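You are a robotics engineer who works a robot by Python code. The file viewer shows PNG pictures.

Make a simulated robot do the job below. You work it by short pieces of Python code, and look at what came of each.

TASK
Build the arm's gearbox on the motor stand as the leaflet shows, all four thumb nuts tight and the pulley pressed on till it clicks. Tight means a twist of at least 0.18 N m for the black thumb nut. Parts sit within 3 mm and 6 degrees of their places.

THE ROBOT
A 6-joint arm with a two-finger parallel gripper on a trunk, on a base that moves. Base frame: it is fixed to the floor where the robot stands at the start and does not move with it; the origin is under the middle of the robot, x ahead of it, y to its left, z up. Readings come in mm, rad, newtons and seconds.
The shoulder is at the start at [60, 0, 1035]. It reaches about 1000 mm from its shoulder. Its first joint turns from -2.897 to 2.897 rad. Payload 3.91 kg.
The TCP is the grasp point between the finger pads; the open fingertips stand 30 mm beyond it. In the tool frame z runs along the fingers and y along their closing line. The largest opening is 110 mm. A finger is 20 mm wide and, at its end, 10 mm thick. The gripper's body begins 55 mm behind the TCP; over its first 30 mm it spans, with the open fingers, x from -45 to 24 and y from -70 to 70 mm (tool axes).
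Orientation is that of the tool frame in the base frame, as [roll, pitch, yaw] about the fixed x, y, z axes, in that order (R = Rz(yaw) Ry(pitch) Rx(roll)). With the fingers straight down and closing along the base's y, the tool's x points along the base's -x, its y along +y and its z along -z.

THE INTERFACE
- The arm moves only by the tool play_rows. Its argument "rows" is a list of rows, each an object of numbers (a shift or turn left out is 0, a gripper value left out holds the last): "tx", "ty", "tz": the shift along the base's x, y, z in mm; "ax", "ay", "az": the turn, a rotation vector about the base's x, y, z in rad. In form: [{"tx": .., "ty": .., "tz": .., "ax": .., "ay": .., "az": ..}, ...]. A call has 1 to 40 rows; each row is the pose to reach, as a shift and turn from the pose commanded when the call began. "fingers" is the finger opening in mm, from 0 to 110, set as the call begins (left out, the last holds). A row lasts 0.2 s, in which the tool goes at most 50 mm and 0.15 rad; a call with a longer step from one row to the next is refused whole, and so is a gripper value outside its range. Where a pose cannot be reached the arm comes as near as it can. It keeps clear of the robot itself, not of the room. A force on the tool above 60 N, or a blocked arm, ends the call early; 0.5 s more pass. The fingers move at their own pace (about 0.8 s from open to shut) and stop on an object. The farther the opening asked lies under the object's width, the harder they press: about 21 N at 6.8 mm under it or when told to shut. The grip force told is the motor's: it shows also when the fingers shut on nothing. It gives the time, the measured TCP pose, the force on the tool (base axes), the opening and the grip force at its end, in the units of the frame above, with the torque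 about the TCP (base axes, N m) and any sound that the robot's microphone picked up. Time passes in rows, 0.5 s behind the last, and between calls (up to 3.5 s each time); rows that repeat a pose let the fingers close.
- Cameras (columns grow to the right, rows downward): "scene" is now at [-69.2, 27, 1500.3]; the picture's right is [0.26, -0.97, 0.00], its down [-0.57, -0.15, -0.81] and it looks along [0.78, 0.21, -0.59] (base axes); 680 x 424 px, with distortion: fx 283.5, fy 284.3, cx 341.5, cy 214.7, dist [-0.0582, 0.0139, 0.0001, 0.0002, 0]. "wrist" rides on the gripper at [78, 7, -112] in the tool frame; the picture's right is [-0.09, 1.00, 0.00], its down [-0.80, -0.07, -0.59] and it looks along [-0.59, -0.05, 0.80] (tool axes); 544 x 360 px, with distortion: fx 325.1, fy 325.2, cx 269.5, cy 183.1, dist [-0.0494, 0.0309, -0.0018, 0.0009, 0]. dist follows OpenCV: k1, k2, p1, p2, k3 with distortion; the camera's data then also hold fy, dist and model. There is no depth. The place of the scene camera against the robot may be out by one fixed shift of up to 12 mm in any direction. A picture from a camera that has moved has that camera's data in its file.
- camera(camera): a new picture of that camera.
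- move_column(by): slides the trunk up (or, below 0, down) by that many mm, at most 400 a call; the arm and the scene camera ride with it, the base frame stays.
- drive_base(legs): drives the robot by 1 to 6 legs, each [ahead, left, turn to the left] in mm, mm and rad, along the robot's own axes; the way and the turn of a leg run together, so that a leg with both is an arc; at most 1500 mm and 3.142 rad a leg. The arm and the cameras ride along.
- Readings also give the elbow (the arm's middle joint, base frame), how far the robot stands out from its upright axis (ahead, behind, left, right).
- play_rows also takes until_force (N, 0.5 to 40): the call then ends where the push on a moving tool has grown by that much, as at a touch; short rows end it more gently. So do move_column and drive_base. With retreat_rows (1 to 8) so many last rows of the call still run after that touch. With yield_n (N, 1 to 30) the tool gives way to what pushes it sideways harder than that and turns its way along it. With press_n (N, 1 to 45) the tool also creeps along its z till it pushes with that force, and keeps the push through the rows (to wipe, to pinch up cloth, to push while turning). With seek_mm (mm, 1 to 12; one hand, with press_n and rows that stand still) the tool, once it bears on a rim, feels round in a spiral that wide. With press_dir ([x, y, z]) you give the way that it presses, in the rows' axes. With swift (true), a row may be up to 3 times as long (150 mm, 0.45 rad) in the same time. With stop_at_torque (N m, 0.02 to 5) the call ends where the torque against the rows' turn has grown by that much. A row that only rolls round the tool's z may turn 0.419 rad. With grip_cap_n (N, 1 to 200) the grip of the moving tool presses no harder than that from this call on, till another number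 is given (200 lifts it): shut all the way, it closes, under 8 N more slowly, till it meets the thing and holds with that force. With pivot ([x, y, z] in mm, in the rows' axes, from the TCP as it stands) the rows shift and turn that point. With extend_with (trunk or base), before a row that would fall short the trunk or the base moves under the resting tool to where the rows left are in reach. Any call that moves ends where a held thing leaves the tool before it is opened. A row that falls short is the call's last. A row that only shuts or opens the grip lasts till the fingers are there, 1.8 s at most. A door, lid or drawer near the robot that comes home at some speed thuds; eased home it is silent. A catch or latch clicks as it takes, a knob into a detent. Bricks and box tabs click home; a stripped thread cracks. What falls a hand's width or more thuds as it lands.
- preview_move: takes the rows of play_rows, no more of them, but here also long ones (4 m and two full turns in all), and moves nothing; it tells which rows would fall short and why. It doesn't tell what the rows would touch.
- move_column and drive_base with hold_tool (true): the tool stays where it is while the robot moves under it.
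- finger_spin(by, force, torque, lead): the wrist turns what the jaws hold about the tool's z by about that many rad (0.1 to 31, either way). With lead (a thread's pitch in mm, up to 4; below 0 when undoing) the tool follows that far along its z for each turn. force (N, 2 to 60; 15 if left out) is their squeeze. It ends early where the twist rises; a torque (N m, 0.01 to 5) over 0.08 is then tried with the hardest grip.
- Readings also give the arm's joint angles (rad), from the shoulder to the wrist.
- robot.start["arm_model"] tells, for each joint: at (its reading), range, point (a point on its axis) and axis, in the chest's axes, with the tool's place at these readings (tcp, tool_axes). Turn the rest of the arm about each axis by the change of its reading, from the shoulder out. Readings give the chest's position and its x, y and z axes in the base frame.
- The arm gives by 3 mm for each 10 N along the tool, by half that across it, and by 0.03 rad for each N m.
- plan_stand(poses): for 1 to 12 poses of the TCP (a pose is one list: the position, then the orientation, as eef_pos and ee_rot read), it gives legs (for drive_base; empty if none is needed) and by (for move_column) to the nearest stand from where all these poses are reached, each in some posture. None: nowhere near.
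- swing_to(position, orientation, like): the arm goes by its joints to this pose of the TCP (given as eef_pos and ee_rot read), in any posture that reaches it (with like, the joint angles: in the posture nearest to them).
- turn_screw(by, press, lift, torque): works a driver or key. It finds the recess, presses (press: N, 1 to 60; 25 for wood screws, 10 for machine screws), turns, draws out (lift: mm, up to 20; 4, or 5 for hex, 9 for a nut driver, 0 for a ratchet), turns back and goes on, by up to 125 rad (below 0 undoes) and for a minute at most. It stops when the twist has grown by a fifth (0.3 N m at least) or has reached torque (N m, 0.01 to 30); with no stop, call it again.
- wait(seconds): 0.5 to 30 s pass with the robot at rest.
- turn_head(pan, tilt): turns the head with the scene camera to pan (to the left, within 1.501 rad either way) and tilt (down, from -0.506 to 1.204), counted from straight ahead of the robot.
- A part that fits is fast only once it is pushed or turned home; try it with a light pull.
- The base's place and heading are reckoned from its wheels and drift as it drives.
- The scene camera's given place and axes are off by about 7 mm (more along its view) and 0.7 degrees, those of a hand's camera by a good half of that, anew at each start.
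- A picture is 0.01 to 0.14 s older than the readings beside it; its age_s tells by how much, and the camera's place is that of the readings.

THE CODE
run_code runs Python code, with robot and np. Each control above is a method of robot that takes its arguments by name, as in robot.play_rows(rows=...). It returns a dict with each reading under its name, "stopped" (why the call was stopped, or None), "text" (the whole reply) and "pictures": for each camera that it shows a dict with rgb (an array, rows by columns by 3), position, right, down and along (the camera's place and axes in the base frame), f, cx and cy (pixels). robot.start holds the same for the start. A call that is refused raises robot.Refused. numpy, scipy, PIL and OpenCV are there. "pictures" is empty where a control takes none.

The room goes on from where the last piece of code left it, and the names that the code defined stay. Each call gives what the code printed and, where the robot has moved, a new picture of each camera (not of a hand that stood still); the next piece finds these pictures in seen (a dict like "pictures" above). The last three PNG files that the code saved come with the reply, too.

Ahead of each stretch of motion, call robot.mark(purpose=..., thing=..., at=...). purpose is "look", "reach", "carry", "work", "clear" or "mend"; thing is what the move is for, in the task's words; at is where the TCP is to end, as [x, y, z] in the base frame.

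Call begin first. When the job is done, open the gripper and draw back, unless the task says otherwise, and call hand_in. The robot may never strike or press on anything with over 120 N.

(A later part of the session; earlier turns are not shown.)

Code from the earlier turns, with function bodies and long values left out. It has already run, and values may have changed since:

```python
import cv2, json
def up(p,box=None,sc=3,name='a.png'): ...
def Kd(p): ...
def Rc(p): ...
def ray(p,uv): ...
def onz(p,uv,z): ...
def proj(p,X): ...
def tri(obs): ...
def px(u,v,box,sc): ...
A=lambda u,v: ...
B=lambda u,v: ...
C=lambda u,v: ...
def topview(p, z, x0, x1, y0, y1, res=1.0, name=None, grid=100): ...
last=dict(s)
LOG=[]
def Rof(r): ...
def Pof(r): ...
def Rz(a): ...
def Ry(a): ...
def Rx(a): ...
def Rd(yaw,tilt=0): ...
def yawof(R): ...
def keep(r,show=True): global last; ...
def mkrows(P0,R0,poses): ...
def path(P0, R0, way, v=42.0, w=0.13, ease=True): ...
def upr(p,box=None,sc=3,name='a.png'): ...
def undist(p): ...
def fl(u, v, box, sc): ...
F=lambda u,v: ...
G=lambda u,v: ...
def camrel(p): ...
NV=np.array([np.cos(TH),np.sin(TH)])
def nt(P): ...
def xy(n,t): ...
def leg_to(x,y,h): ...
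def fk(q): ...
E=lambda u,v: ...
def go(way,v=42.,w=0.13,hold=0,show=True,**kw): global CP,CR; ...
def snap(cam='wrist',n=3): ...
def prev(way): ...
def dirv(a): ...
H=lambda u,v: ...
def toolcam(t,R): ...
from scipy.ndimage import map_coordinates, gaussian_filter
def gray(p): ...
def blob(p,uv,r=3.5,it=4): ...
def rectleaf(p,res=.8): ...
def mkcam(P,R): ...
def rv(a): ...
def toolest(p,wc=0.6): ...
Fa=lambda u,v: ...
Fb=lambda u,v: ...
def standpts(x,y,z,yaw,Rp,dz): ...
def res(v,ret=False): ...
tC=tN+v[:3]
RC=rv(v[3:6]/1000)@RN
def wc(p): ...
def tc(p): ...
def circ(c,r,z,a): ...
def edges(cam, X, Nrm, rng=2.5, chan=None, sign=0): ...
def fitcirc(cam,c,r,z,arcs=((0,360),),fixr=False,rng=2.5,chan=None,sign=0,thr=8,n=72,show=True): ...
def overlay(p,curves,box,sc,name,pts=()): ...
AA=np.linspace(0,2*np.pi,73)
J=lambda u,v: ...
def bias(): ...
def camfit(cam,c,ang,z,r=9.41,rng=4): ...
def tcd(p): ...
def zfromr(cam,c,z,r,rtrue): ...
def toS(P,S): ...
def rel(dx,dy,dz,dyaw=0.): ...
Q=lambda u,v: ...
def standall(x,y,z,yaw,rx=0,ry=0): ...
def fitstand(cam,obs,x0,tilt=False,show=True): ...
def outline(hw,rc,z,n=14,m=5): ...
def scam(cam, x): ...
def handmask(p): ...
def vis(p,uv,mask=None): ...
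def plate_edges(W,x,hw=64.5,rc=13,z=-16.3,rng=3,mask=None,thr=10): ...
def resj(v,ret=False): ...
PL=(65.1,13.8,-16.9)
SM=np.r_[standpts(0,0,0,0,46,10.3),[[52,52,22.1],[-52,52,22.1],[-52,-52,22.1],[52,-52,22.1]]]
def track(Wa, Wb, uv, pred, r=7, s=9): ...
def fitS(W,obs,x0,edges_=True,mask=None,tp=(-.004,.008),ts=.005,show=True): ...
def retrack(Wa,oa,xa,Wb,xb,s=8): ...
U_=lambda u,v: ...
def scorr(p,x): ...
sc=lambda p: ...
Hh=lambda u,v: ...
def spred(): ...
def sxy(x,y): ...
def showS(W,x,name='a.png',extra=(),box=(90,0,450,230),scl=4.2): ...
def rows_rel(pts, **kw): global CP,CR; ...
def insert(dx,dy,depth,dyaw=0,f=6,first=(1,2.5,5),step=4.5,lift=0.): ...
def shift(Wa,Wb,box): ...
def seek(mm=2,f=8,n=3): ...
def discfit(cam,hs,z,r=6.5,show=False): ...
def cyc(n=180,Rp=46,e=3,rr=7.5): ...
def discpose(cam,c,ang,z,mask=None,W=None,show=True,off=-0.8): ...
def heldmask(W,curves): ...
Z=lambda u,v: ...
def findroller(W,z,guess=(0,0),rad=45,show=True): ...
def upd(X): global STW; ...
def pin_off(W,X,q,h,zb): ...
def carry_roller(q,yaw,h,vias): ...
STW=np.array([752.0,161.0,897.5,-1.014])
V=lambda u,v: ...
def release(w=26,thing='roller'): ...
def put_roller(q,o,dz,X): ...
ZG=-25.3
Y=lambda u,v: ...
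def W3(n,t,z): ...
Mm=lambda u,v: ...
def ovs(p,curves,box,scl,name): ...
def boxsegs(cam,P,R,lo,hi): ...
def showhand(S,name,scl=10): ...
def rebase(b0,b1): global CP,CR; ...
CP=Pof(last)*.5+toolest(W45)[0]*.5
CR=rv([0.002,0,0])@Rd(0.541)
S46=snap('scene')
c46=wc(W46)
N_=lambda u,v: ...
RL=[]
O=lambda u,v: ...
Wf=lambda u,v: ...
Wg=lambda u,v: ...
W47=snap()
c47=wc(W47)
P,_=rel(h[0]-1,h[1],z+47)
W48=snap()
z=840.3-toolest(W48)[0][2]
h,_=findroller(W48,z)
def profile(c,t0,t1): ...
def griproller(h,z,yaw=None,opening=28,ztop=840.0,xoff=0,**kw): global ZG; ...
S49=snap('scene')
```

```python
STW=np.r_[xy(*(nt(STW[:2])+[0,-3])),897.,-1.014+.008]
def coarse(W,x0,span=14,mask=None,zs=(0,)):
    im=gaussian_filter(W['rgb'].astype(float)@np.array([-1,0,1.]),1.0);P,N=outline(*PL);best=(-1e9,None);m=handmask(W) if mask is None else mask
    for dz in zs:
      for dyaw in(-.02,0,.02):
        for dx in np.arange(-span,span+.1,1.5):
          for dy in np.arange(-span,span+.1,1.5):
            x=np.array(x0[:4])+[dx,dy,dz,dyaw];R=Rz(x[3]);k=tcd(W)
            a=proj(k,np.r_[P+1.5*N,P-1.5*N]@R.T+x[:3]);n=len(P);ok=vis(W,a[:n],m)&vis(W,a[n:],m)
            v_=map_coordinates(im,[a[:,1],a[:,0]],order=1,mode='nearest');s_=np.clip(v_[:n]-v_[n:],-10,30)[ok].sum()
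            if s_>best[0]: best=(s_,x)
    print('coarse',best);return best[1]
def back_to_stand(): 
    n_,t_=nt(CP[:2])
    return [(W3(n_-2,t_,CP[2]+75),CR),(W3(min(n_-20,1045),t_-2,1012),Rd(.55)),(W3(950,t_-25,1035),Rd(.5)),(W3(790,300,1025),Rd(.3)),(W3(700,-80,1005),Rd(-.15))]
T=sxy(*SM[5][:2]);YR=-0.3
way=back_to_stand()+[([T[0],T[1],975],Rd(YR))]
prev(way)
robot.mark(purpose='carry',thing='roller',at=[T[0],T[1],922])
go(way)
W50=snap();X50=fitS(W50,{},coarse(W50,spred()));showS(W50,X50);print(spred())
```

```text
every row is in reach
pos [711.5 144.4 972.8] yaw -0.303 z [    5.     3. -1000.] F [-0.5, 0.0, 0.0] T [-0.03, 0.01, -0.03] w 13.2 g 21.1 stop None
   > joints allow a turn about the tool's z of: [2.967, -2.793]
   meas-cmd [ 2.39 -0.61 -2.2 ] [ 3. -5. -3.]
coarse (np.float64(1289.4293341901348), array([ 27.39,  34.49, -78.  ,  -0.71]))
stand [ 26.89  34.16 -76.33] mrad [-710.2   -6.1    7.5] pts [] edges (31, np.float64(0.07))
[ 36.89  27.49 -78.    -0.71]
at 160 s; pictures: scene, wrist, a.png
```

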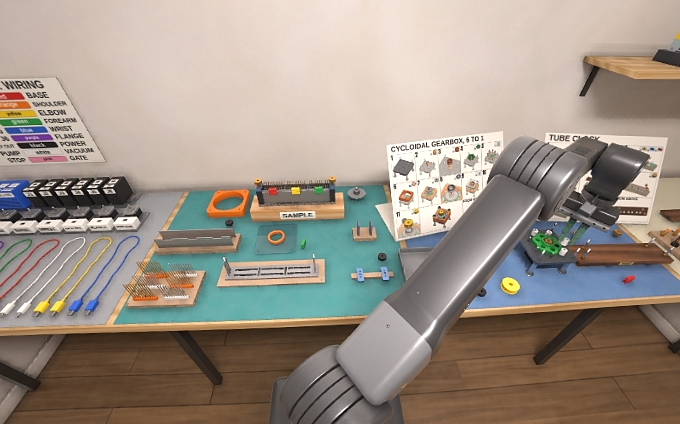

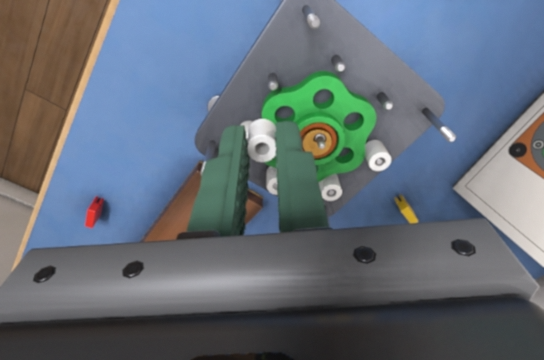

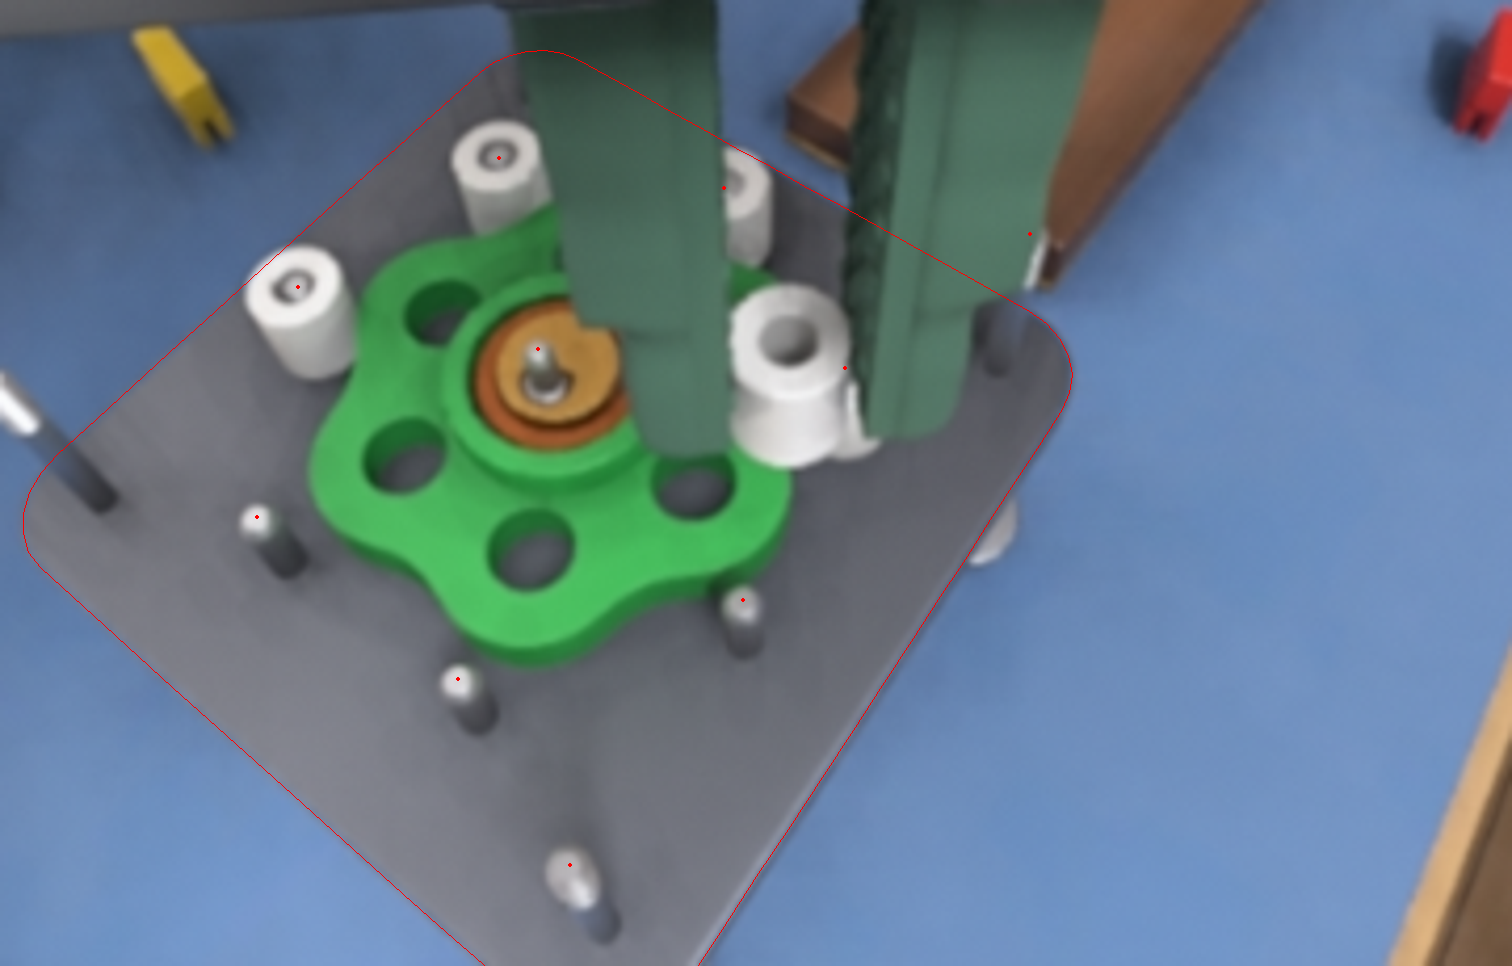

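```python
y=yawof(CR);STW=np.r_[CP+Rz(y)@X50[:3],X50[3]+y];print(STW,nt(STW[:2]))
def over_pin(q,yaw,h,vias=()):
    T=sxy(*SM[q][:2])-(Rz(yaw)@[h[0],h[1],0])[:2]
    robot.mark(purpose='carry',thing='roller',at=[T[0],T[1],922])
    go(list(vias)+[([T[0],T[1],STW[2]+45],Rd(yaw))])
    W=snap();h,_=findroller(W,ZG,guess=h,rad=5)
    X=fitS(W,{},spred());upd(X);o,dz=pin_off(W,X,q,h,ZG-17.5);print('offset',o,'gap',-dz)
    showS(W,X);return W,X,h,o,dz
ZG=-23.9
T=sxy(*SM[5][:2])
W51,X51,hR,o,dz=over_pin(5,YR,[.6,.3],[([T[0],T[1],962],Rd(YR))])
```

```text
[744.89 169.7  898.67  -1.01] [ 724.23 -243.23]
pos [701.8 153.2 942.8] yaw -0.303 z [    5.     3. -1000.] F [-0.9, -0.4, -0.4] T [-0.03, -0.01, 0.01] w 13.2 g 21.2 stop None
   > joints allow a turn about the tool's z of: [2.967, -2.793]
   meas-cmd [ 0.99 -1.21 -0.87] [ 3. -5. -3.]
roller score 49 hole [0.4  0.18] r 3.45 outer [0.47 0.24]
stand [ 38.47  27.   -44.5 ] mrad [-709.1   -4.1    8.4] pts [] edges (12, np.float64(0.05))
stand now [745.53 168.84 899.17] -1.0091
offset [ 1.1  -0.55] gap 2.674118859269747
at 160 s; pictures: scene, wrist, a.png
```

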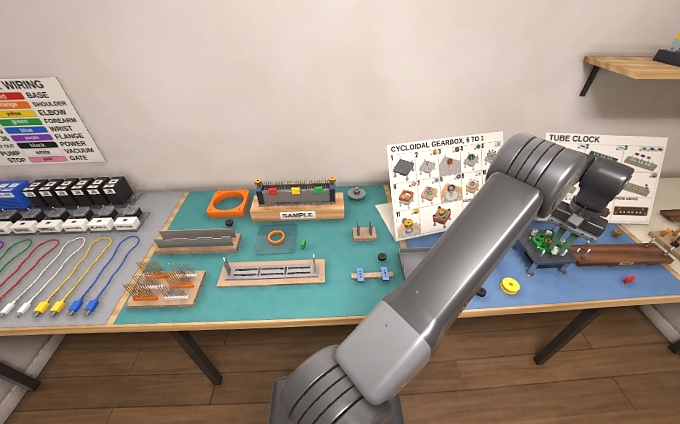

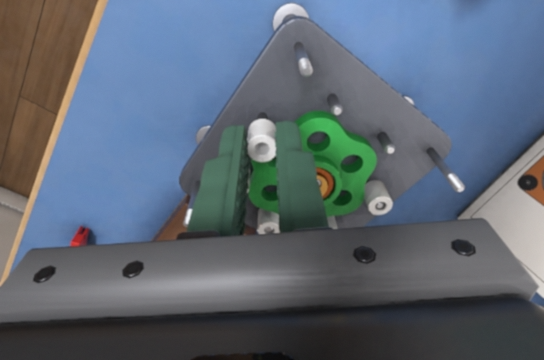

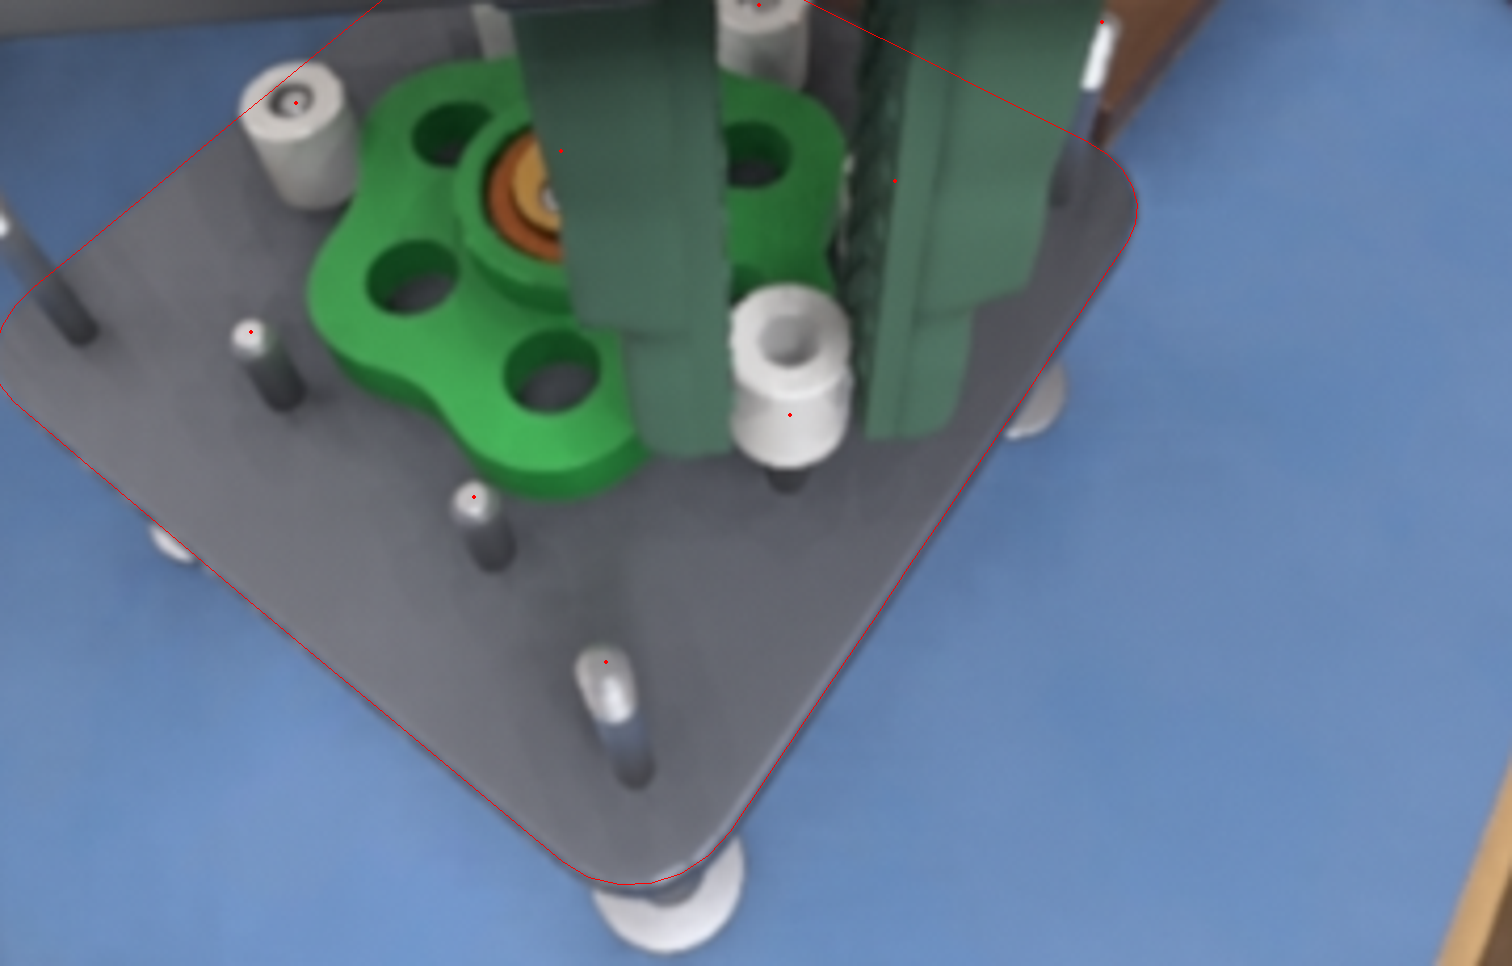

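```python
e=put_roller(5,np.array([.55,-.45]),dz,X51)
```

```text
pos [703.3 153.9 923.3] yaw -0.300 z [    3.     4. -1000.] F [-0.3, 0.2, -0.6] T [0.0, 0.02, -0.02] w 13.2 g 21.0 stop None
   > joints allow a turn about the tool's z of: [2.967, -2.793]
down 18.8 of 18.8
stand [ 38.84  28.25 -27.93] mrad [-710.3   -4.     8. ] pts [] edges (8, np.float64(0.04))
roller score 65 hole [0.29 0.26] r 3.43 outer [0.46 0.2 ]
pin-bore [1.55 0.67] engaged 14.0 of 16
at 162 s; pictures: scene, wrist, b.png
```

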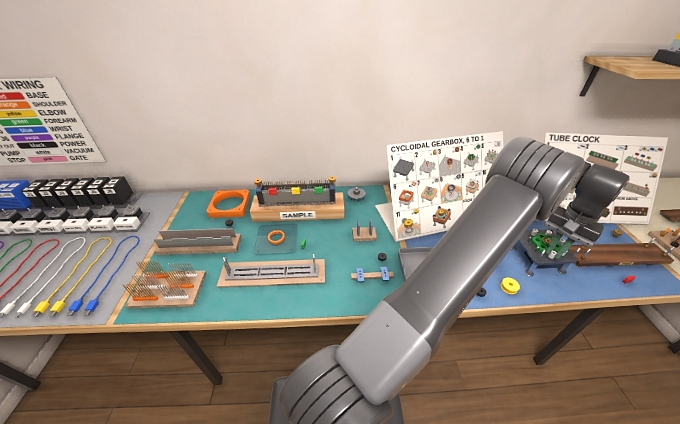

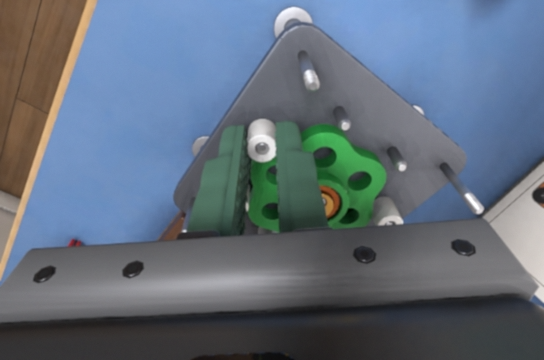

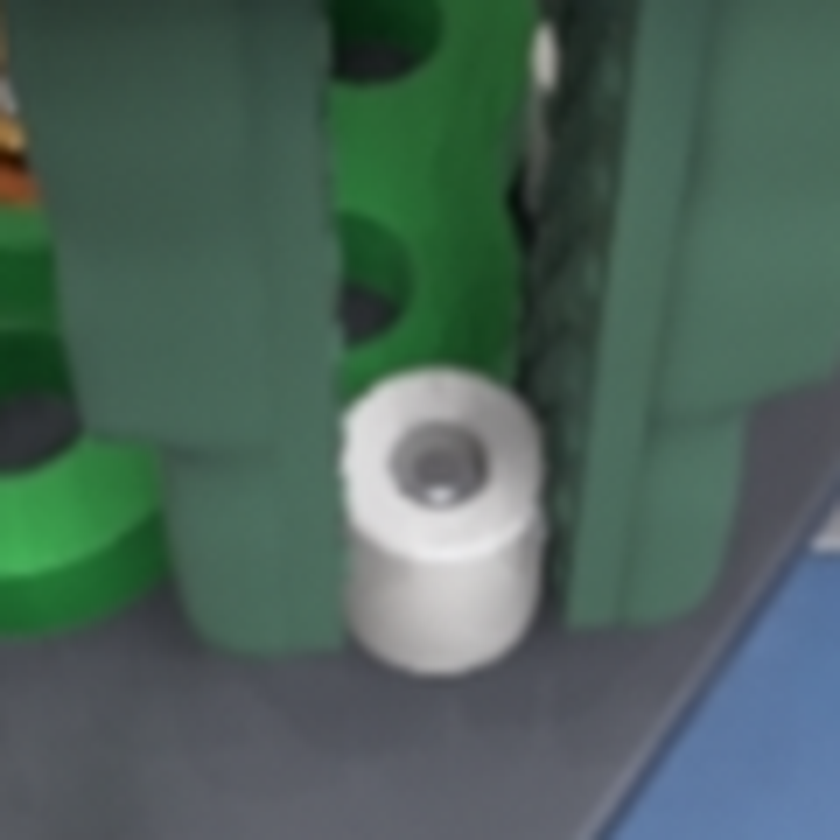

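```python
R6=np.array([638.8,994.0]);R7=np.array([644.5,1062.5])
def to_strip(P,zend,tilt=0):
    n_,t_=nt(P)
    return [(CP+[0,0,55],CR),(W3(705,-60,1005),Rd(.1)),(W3(790,300,1025),Rd(.45)),(W3(950,t_-25,1035),Rd(.552)),(W3(min(n_-20,1045),t_-2,1012),Rd(.552,tilt*.5)),(W3(n_-2,t_,940),Rd(.552,tilt)),(W3(n_-1,t_,zend),Rd(.552,tilt))]
release()
robot.mark(purpose='reach',thing='roller',at=[R6[0],R6[1],865])
way=to_strip(R6,889);prev(way)
go(way,fingers=28)
W52=snap();z=840.-toolest(W52)[0][2];h,_=findroller(W52,z,rad=30)
```

```text
every row is in reach
pos [638.1 995.3 889.4] yaw 0.550 z [   -3.    -1. -1000.] F [0.0, 0.1, 0.2] T [-0.02, 0.02, 0.04] w 28.1 g 0.1 stop None
   > joints allow a turn about the tool's z of: [2.618, -3.142]
   meas-cmd [0.15 1.82 0.4 ] [-1.  3. -2.]
roller score 94 hole [ 0.13 -0.29] r 3.38 outer [ 0.21 -0.43]
at 170 s; pictures: scene, wrist
```

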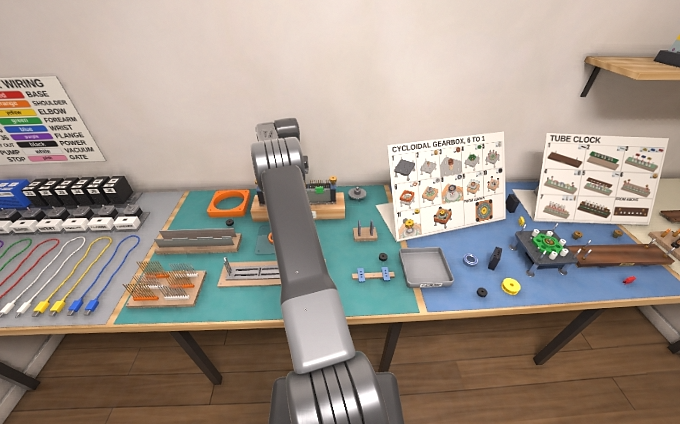

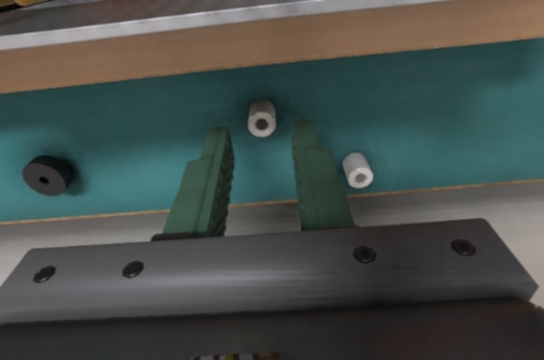

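```python
hR=griproller(h,z,None,until_force=4)
if hR is not None:
    W53g=LOG[-1];ZG-=.4
    T=sxy(*SM[3][:2]);YR=0.3
    way=back_to_stand();way[-1]=(way[-1][0],Rd(YR))
    W53,X53,hR,o,dz=over_pin(3,YR,hR,way+[([T[0],T[1],975],Rd(YR))])
```

```text
pos [638.8 993.9 864. ] yaw 0.550 z [   -3.    -1. -1000.] F [0.1, -0.4, -0.5] T [0.02, 0.02, -0.02] w 28.1 g 0.0 stop None
   > joints allow a turn about the tool's z of: [2.618, -3.142]
   meas-cmd [0.59 0.6  0.12] [-1.  3. -2.]
roller score 60 hole [0.27 1.5 ] r 3.45 outer [0.08 1.28]
pos [638.6 994.4 864.2] yaw 0.550 z [   -2.    -3. -1000.] F [0.0, 1.1, 0.1] T [0.02, -0.02, 0.0] w 13.8 g 20.8 stop None
   > mean force: [0.02, -0.14, 0.15]
   > joints allow a turn about the tool's z of: [2.618, -3.142]
   meas-cmd [0.39 1.1  0.32] [-3.  2. -2.]
top in hand -24.1
roller score 23 hole [-0.13  0.29] r 3.14 outer [-0.08  0.18]
pos [741.7 217.6 943.5] yaw 0.303 z [    3.    -1. -1000.] F [-0.5, -0.6, -0.6] T [0.01, 0.04, 0.01] w 13.8 g 21.2 stop None
   > joints allow a turn about the tool's z of: [3.491, -2.269]
   meas-cmd [ 1.42  2.86 -0.42] [-1. -3.  3.]
roller score 49 hole [0.35 0.36] r 3.66 outer [0.13 0.25]
stand [ -9.4  -46.71 -45.39] mrad [-1313.7    -3.8     7. ] pts [] edges (15, np.float64(0.04))
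stand now [745.1  167.34 898.53] -1.0137
offset [-0.99 -1.91] gap 3.672653460543593
at 179 s; pictures: scene, wrist, a.png
```

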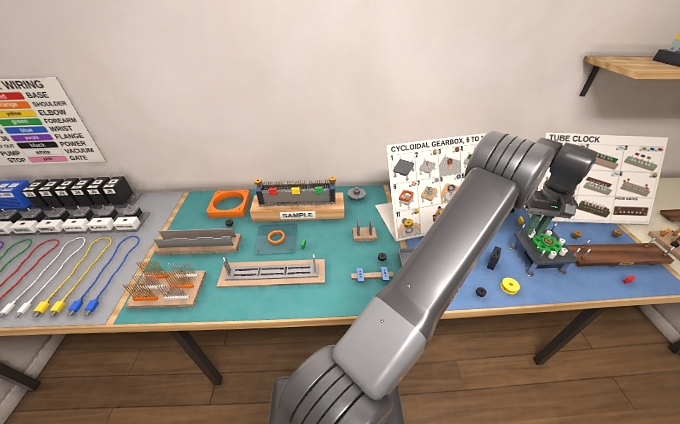

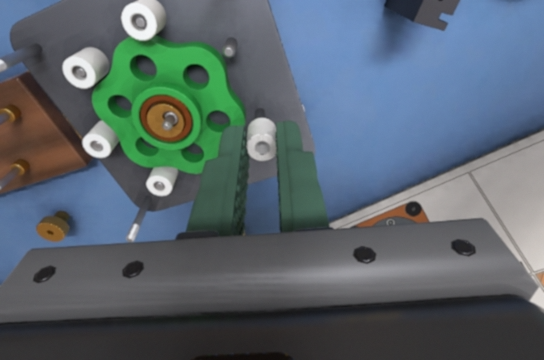

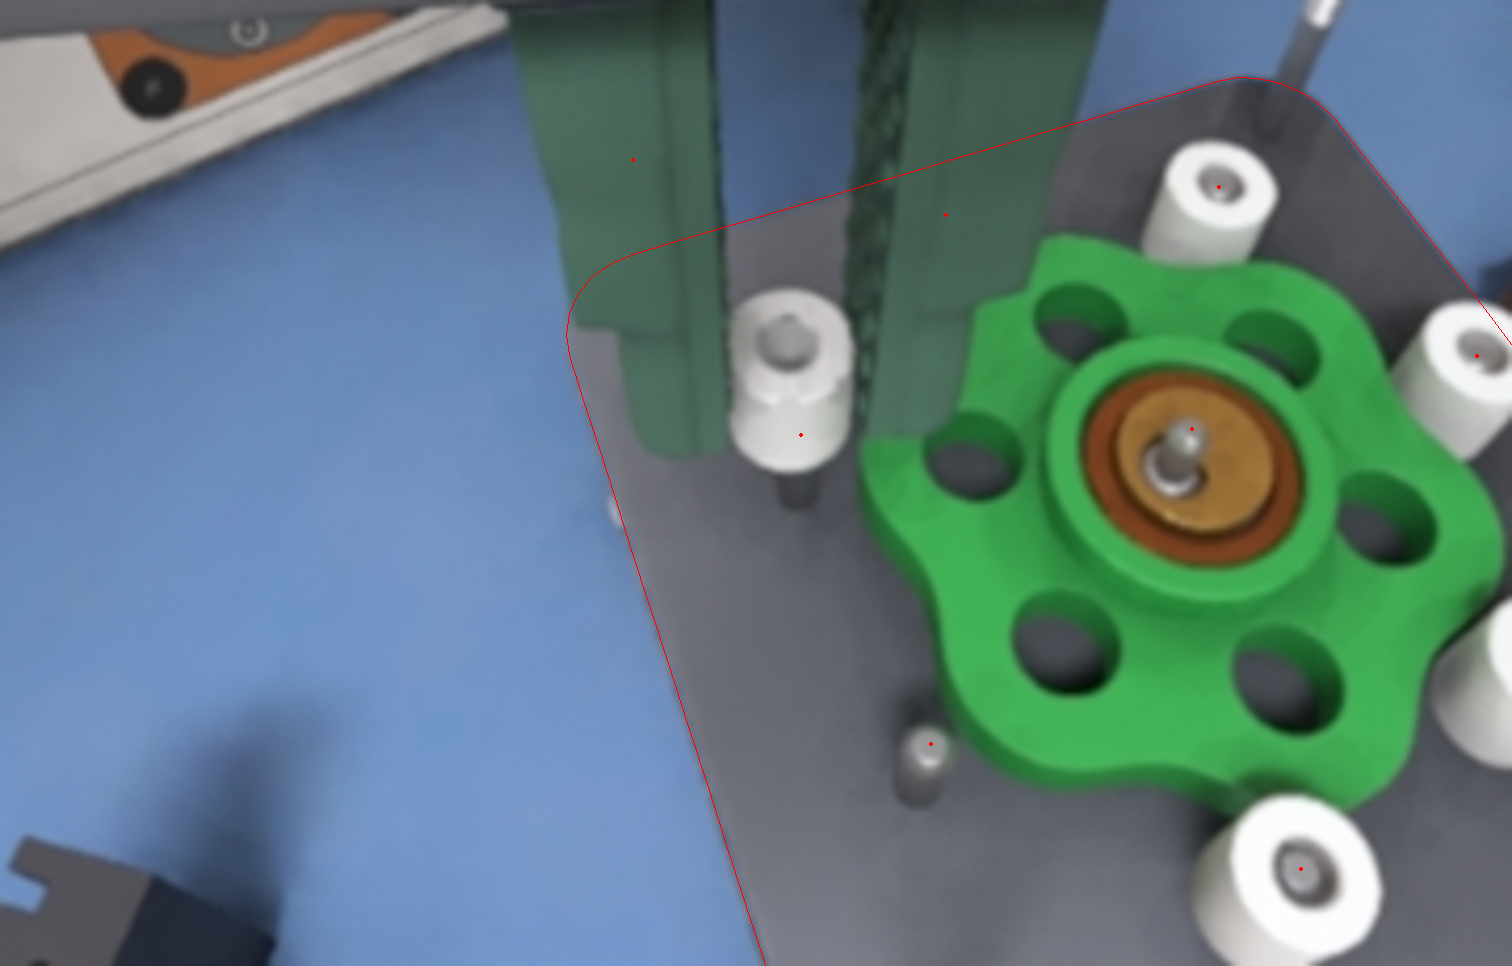

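```python
e=put_roller(3,np.array([-1.15,-1.65]),dz,X53)
```

```text
pos [739.7 214.6 923.6] yaw 0.303 z [    6.     1. -1000.] F [1.2, 2.1, 3.6] T [0.08, -0.02, -0.02] w 13.8 g 20.9 stop None
   > joints allow a turn about the tool's z of: [3.491, -2.269]
down 19.8 of 19.8
stand [ -7.6  -45.02 -26.92] mrad [-1313.5    -4.2     8.1] pts [] edges (11, np.float64(0.05))
roller score 69 hole [0.07 0.42] r 3.51 outer [0.17 0.27]
pin-bore [ 1.08 -0.28] engaged 14.3 of 16
at 181 s; pictures: scene, wrist, b.png
```

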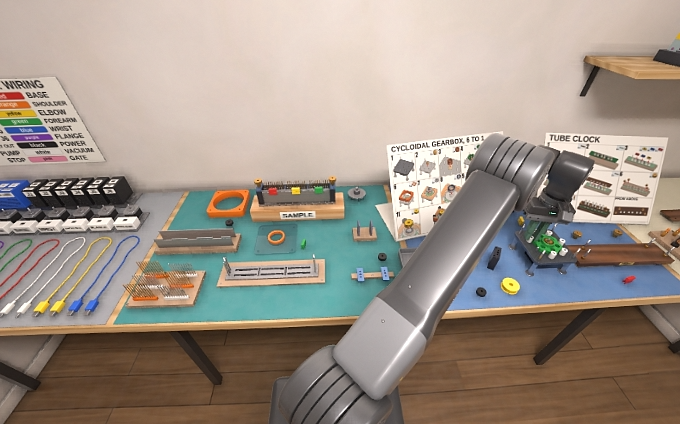

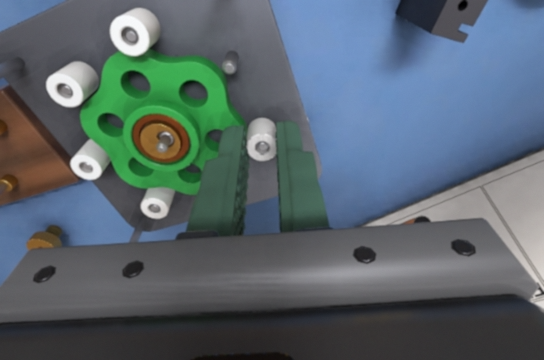

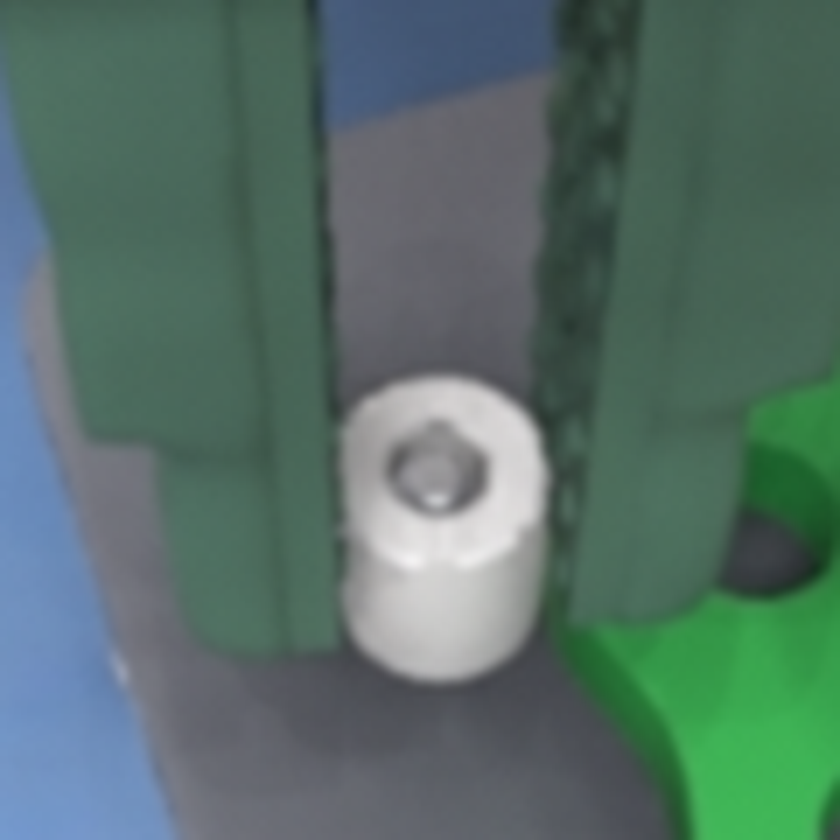

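```python
s_=sc(S46)
print('legs',nt(onz(s_,np.array([(218,382),(385,370)]),0)),'platform corner',[(z,nt(onz(s_,(275,378),z)),nt(onz(s_,(395,374),z))) for z in(300,460,850)])
release()
robot.mark(purpose='reach',thing='roller',at=[R7[0],R7[1],865])
go([(CP+[0,0,55],CR),(W3(715,-60,1005),Rd(.35)),(W3(770,300,1030),Rd(.5)),(W3(800,480,1040),Rd(.552))],fingers=28)
Wa=snap()
b0=np.array(last['robot x, y, heading']);pa=Pof(last)
r=keep(robot.drive_base(legs=[[50,0,0]]));b1=np.array(r['robot x, y, heading']);print(b1,nt(b1));rebase(b0,b1)
Wb=snap();Sb=snap('scene')
for W in(Wa,Wb):
    c=wc(W);cc,rr,_=fitcirc(c,xy(846,560),23,832,chan=(1,0,-1),sign=-1,rng=8,arcs=((-60,140),));print(nt(cc))
```

```text
legs [[700.31 959.24]
 [726.14 143.81]] platform corner [(300, array([606.79, 623.7 ]), array([601.62, 155.62])), (460, array([551.04, 591.38]), array([546.57, 186.59])), (850, array([415.15, 512.6 ]), array([412.38, 262.08]))]
pos [ 434.   824.  1037.8] yaw 0.547 z [    1.    -1. -1000.] F [-0.1, 0.6, -0.5] T [0.04, -0.04, 0.01] w 28.0 g 0.1 stop None
   > joints allow a turn about the tool's z of: [2.618, -3.316]
   meas-cmd [ 1.22 -2.5  -2.2 ] [-1. -1. -5.]
pos [ 476.8  850.6 1038.5] yaw 0.547 z [    1.    -1. -1000.] F [-0.2, -0.4, -0.1] T [0.02, -0.01, -0.02] w 28.0 g 0.1 stop None
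[ 52.7  483.7    0.55] [296.98 385.42]
meas-cmd [ 2.49 -2.92 -1.5 ]
circ c [429.72 918.4 ] r 27.39 z 832.0 n 40/40 rms 0.11
[845.26 560.04]
circ c [430.2  919.53] r 27.51 z 832.0 n 40/40 rms 0.10
[846.26 560.76]
at 189 s; pictures: scene, wrist
```

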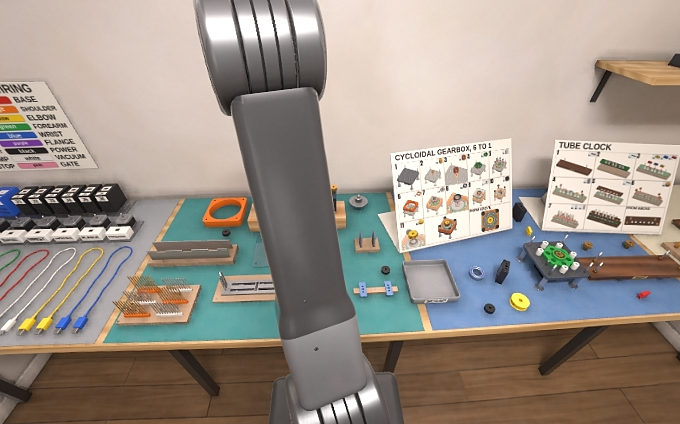

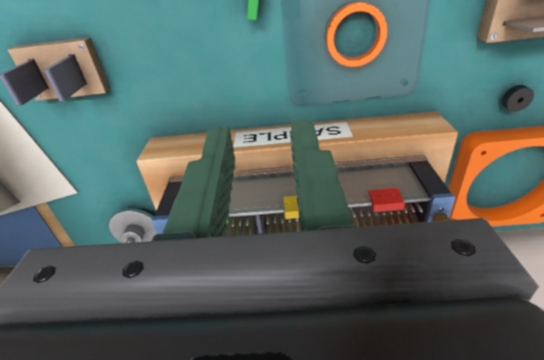

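```python
CP=toolest(Wb)[0].copy()
TILT=0.
def tcd(p):
    M=Rd(0,p.get('tilt',0.));c=mkcam(M@tC,M@RC);c['rgb']=p['rgb'];return c
_snap2=snap
def snap(cam='wrist',n=3):
    p=_snap2(cam,n);p['tilt']=TILT;return p
def handmask(p):
    w=p['width']/2;m=np.zeros((360,544),np.uint8);k=tcd({'rgb':None})
    for sg in(1,-1):
        for (y1,z0,z1) in[(11,-31.5,-10),(17,-12,20),(26,20,56)]:
            X=np.array([[x,sg*(w+y),z] for x in(-11.5,11.5) for y in(-.5,y1) for z in(z0,z1)])
            cv2.fillConvexPoly(m,cv2.convexHull(proj(k,X).round().astype(np.int32)),1)
    cv2.fillPoly(m,[np.array([[0,248],[110,232],[544,205],[544,360],[0,360]])],1)
    return cv2.dilate(m,np.ones((5,5)))>0
TILT=0.052;YW=0.556
way=[(W3(950,545,1035),Rd(YW,.02)),(W3(1060,568,1012),Rd(YW,.04)),(W3(1086,571,945),Rd(YW,TILT)),(W3(1087,571.5,889),Rd(YW,TILT))]
prev(way);go(way)
W54=snap();z=840.-toolest(W54)[0][2];h,_=findroller(W54,z,guess=(18,0),rad=30)
c=wc(W54);print(nt(toolest(W54)[0]),nt(onz(c,proj(tcd(W54),np.r_[h,z]),840)));ns,pr=profile(c,490,520);print(' '.join('%d:%d'%(a,b) for a,b in zip(ns[:24],pr)))
```

```text
every row is in reach
pos [ 630.8 1054.2  888.8] yaw 0.546 z [  42.   24. -999.] F [-0.3, 0.0, -0.3] T [-0.01, 0.0, -0.01] w 28.0 g 0.1 stop None
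   > joints allow a turn about the tool's z of: [2.618, -3.316]
   meas-cmd [ 0.71  0.08 -0.2 ] [ -3.   3. -10.]
roller score 103 hole [17.37  1.13] r 3.39 outer [17.5   1.06]
[1086.25  570.89] [1103.35  571.92]
1115:63 1116:63 1118:63 1119:62 1121:61 1122:60 1124:59 1125:59 1127:59 1128:60 1130:67 1131:96 1133:110 1134:85 1136:78 1137:82 1139:83 1140:83 1142:83 1143:82 1145:82 1146:82 1148:82 1149:83
at 191 s; pictures: scene, wrist
```

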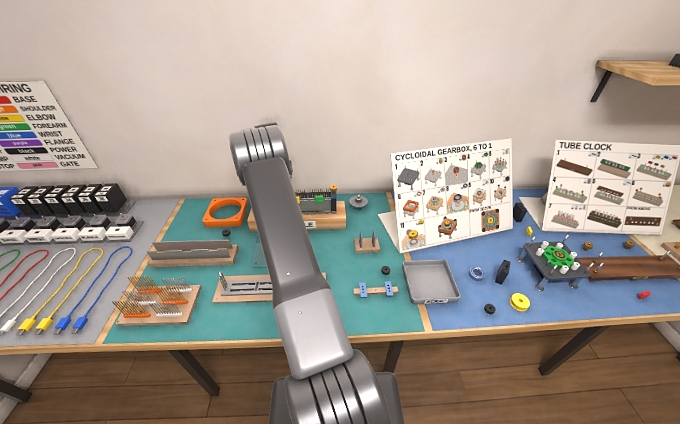

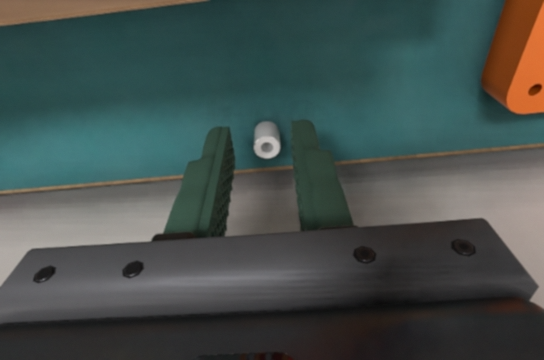

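```python
hR=griproller(h,z,None,xoff=6.2,until_force=3)
W55=LOG[-1];k=tcd(W55)
if hR is not None: overlay(W55,[proj(k,circ(hR,7.45,ZG,AA)),proj(k,circ(hR,7.45,ZG-17.5,AA))],(205,95,325,215),9,'a.png')
```

```text
pos [ 637.4 1060.8  865.1] yaw 0.546 z [  42.   24. -999.] F [0.1, -0.3, 1.0] T [-0.03, 0.01, 0.01] w 28.0 g 0.0 stop None
   > joints allow a turn about the tool's z of: [2.618, -3.316]
   meas-cmd [-1.58 -0.18  0.91] [ -3.   3. -10.]
roller score 110 hole [ 6.26 -0.25] r 3.45 outer [ 6.32 -0.27]
pos [ 637.5 1060.6  864.9] yaw 0.547 z [  40.   21. -999.] F [-0.3, -0.3, 0.0] T [0.02, 0.01, 0.0] w 14.1 g 21.5 stop None
   > mean force: [0.2, 0.13, -0.13]
   > joints allow a turn about the tool's z of: [2.618, -3.316]
   meas-cmd [-1.48 -0.38  0.71] [-6.  5. -9.]
top in hand -24.6
roller score 21 hole [ 7.23 -0.13] r 3.72 outer [7.09 0.03]
at 194 s; pictures: scene, wrist, a.png
```

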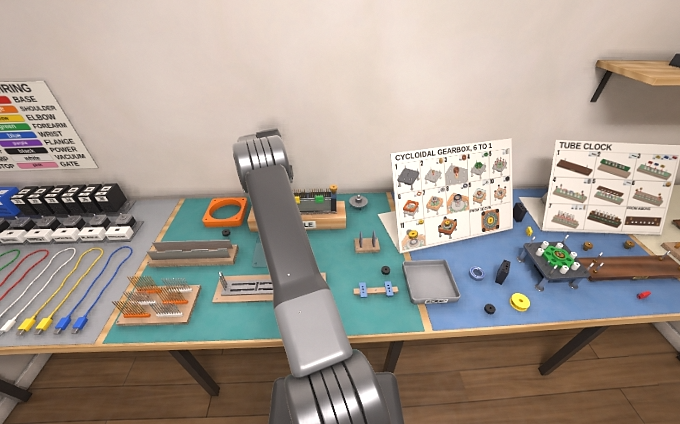

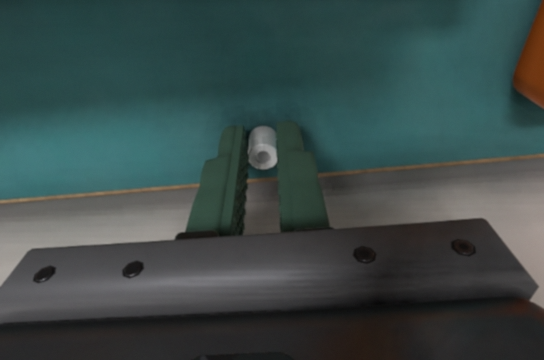

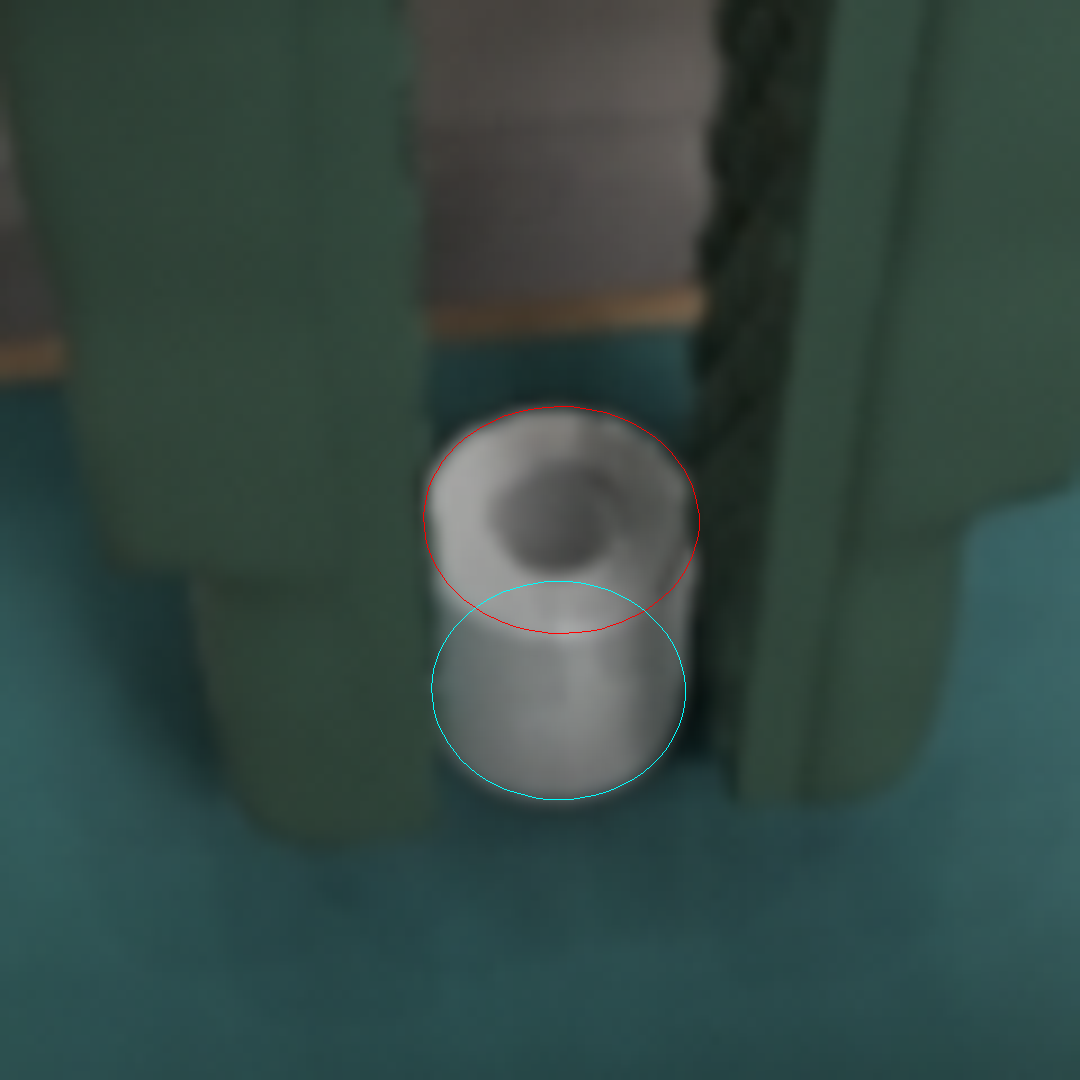

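```python
STW[:2]+=xy(1.0,0.7)+np.array([1.5,-1.5])
YR=0.45;n_,t_=nt(CP[:2])
T=sxy(*SM[4][:2])-(Rz(YR)@[hR[0],hR[1],0])[:2]
robot.mark(purpose='carry',thing='roller',at=[T[0],T[1],922])
way=[(W3(n_-5,t_,CP[2]+75),CR),(W3(1058,t_-2,1012),Rd(.556,TILT)),(W3(950,t_-35,1035),Rd(.55,TILT)),(W3(790,300,1025),Rd(.5,TILT)),(W3(700,-80,1005),Rd(YR,TILT)),([T[0],T[1],975],Rd(YR,TILT)),([T[0],T[1],STW[2]+46],Rd(YR,TILT))]
go(way)
W56=snap();hR,_=findroller(W56,ZG,guess=hR,rad=5)
X56=fitS(W56,{},coarse(W56,spred(),span=6));upd(X56);o,dz=pin_off(W56,X56,4,hR,ZG-17.5);print(o,dz);showS(W56,X56,box=(20,0,400,230),scl=4)
```

```text
pos [702.5 191.7 943.3] yaw 0.446 z [  45.   23. -999.] F [0.0, -0.2, 0.6] T [-0.02, -0.01, 0.01] w 14.1 g 21.1 stop None
   > joints allow a turn about the tool's z of: [3.84, -2.094]
   meas-cmd [ 0.84  2.29 -1.42] [ 1.  2. -4.]
roller score 47 hole [7.15 0.21] r 3.61 outer [6.92 0.15]
coarse (np.float64(885.5014007390661), array([ 31.61, -39.14, -46.  ,  -1.48]))
stand [ 33.27 -38.04 -43.69] mrad [-1447.2    -4.6    22.7] pts [] edges (22, np.float64(0.54))
stand now [748.16 169.63 901.03] -0.9972
[1.2  0.41] -1.179796327515362
at 201 s; pictures: scene, wrist, a.png
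```

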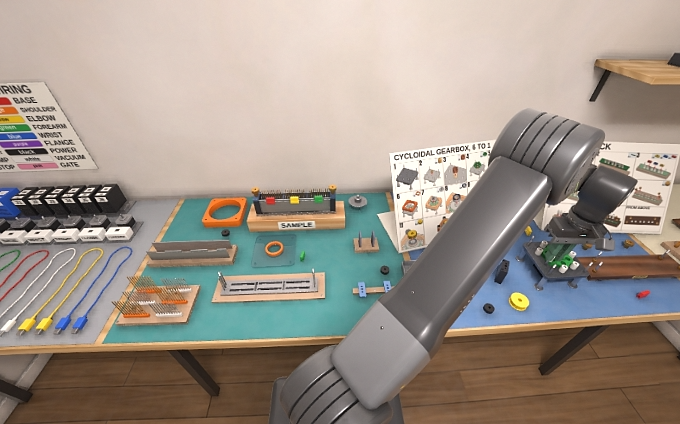

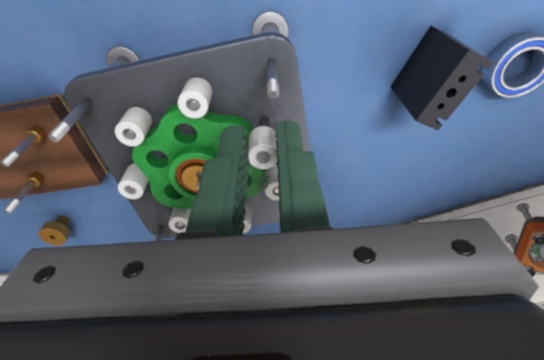

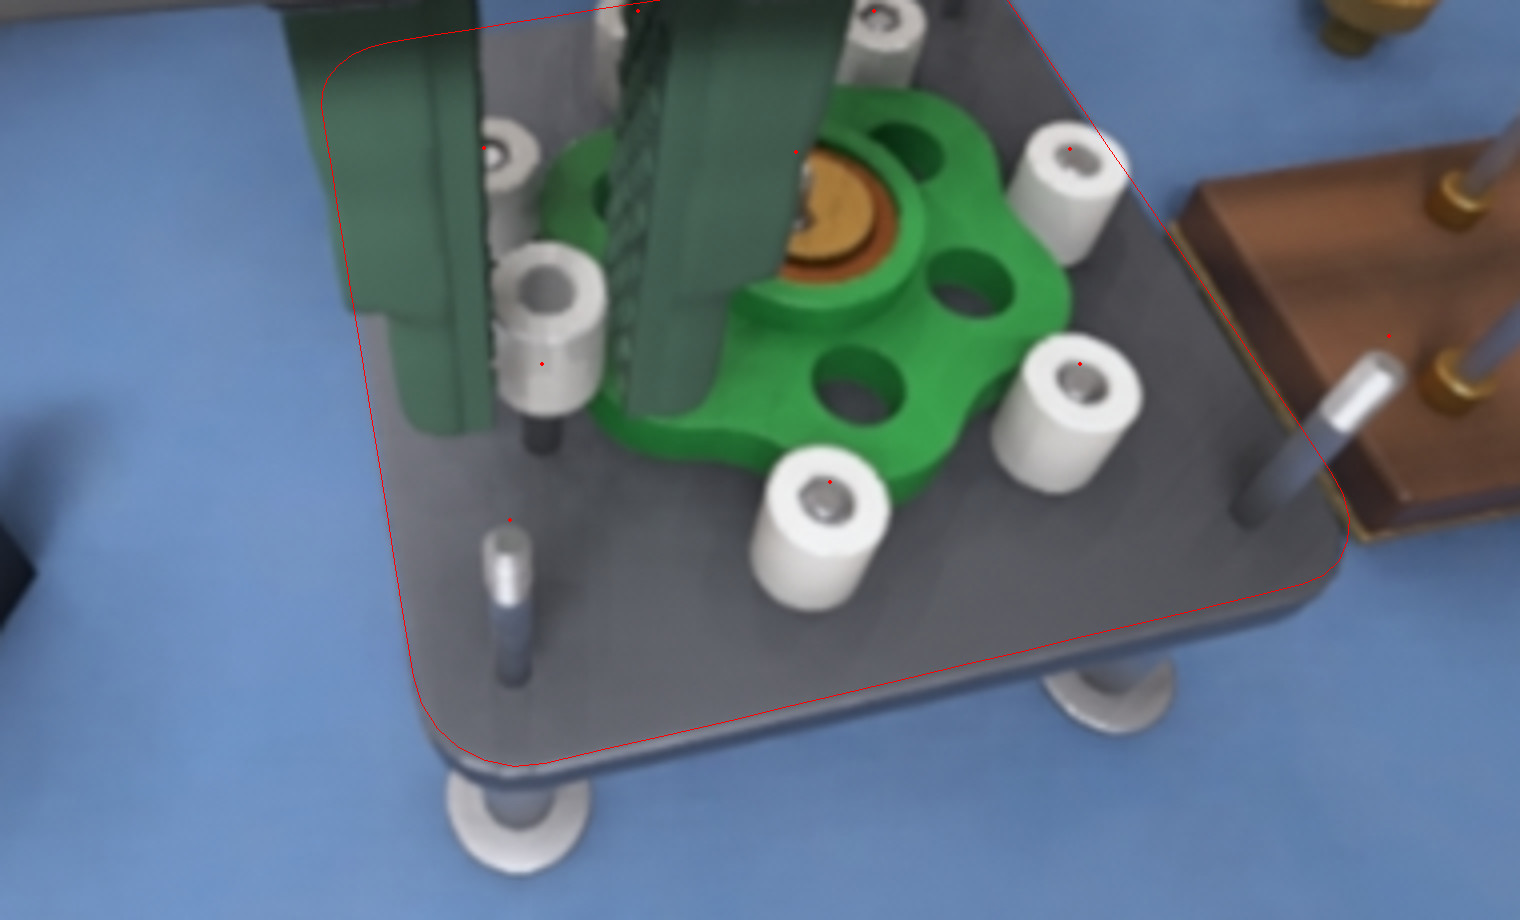

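```python
Z2=lambda u,v:fl(u,v,(20,0,400,230),4)
o56={5:Z2(826,497),6:Z2(1079,381),0:Z2(1075,163),1:Z2(879,21),3:Z2(493,155),10:Z2(507,543),11:Z2(1385,368)}
X56=fitS(W56,o56,spred(),edges_=False);X56=fitS(W56,o56,X56)
y=yawof(CR);STW=np.r_[CP+Rz(y)@X56[:3],X56[3]+y];print(STW)
o,dz=pin_off(W56,X56,4,hR,ZG-17.5);print(o,dz);showS(W56,X56,box=(20,0,400,230),scl=4,extra=[circ(SM[4],3,-16,AA)])
```

```text
stand [ 32.36 -38.73 -45.73] mrad [-1463.3    -7.2    -2. ] pts [ 0.  -0.4  0.2 -0.6  0.1 -0.1 -0.8  0.2  0.7 -0.1 -0.2  0.4 -0.   0.3] edges 0
stand [ 32.23 -38.54 -45.61] mrad [-1460.5    -1.7    -0.4] pts [ 0.  -0.5  0.4 -0.7  0.5 -0.3 -0.4  0.1  1.1 -0.1 -0.4  0.4  0.   0.3] edges (16, np.float64(0.12))
[747.45 168.73 899.11  -1.01]
[0.68 0.24] -3.5585958994985205
at 201 s; pictures: a.png
```

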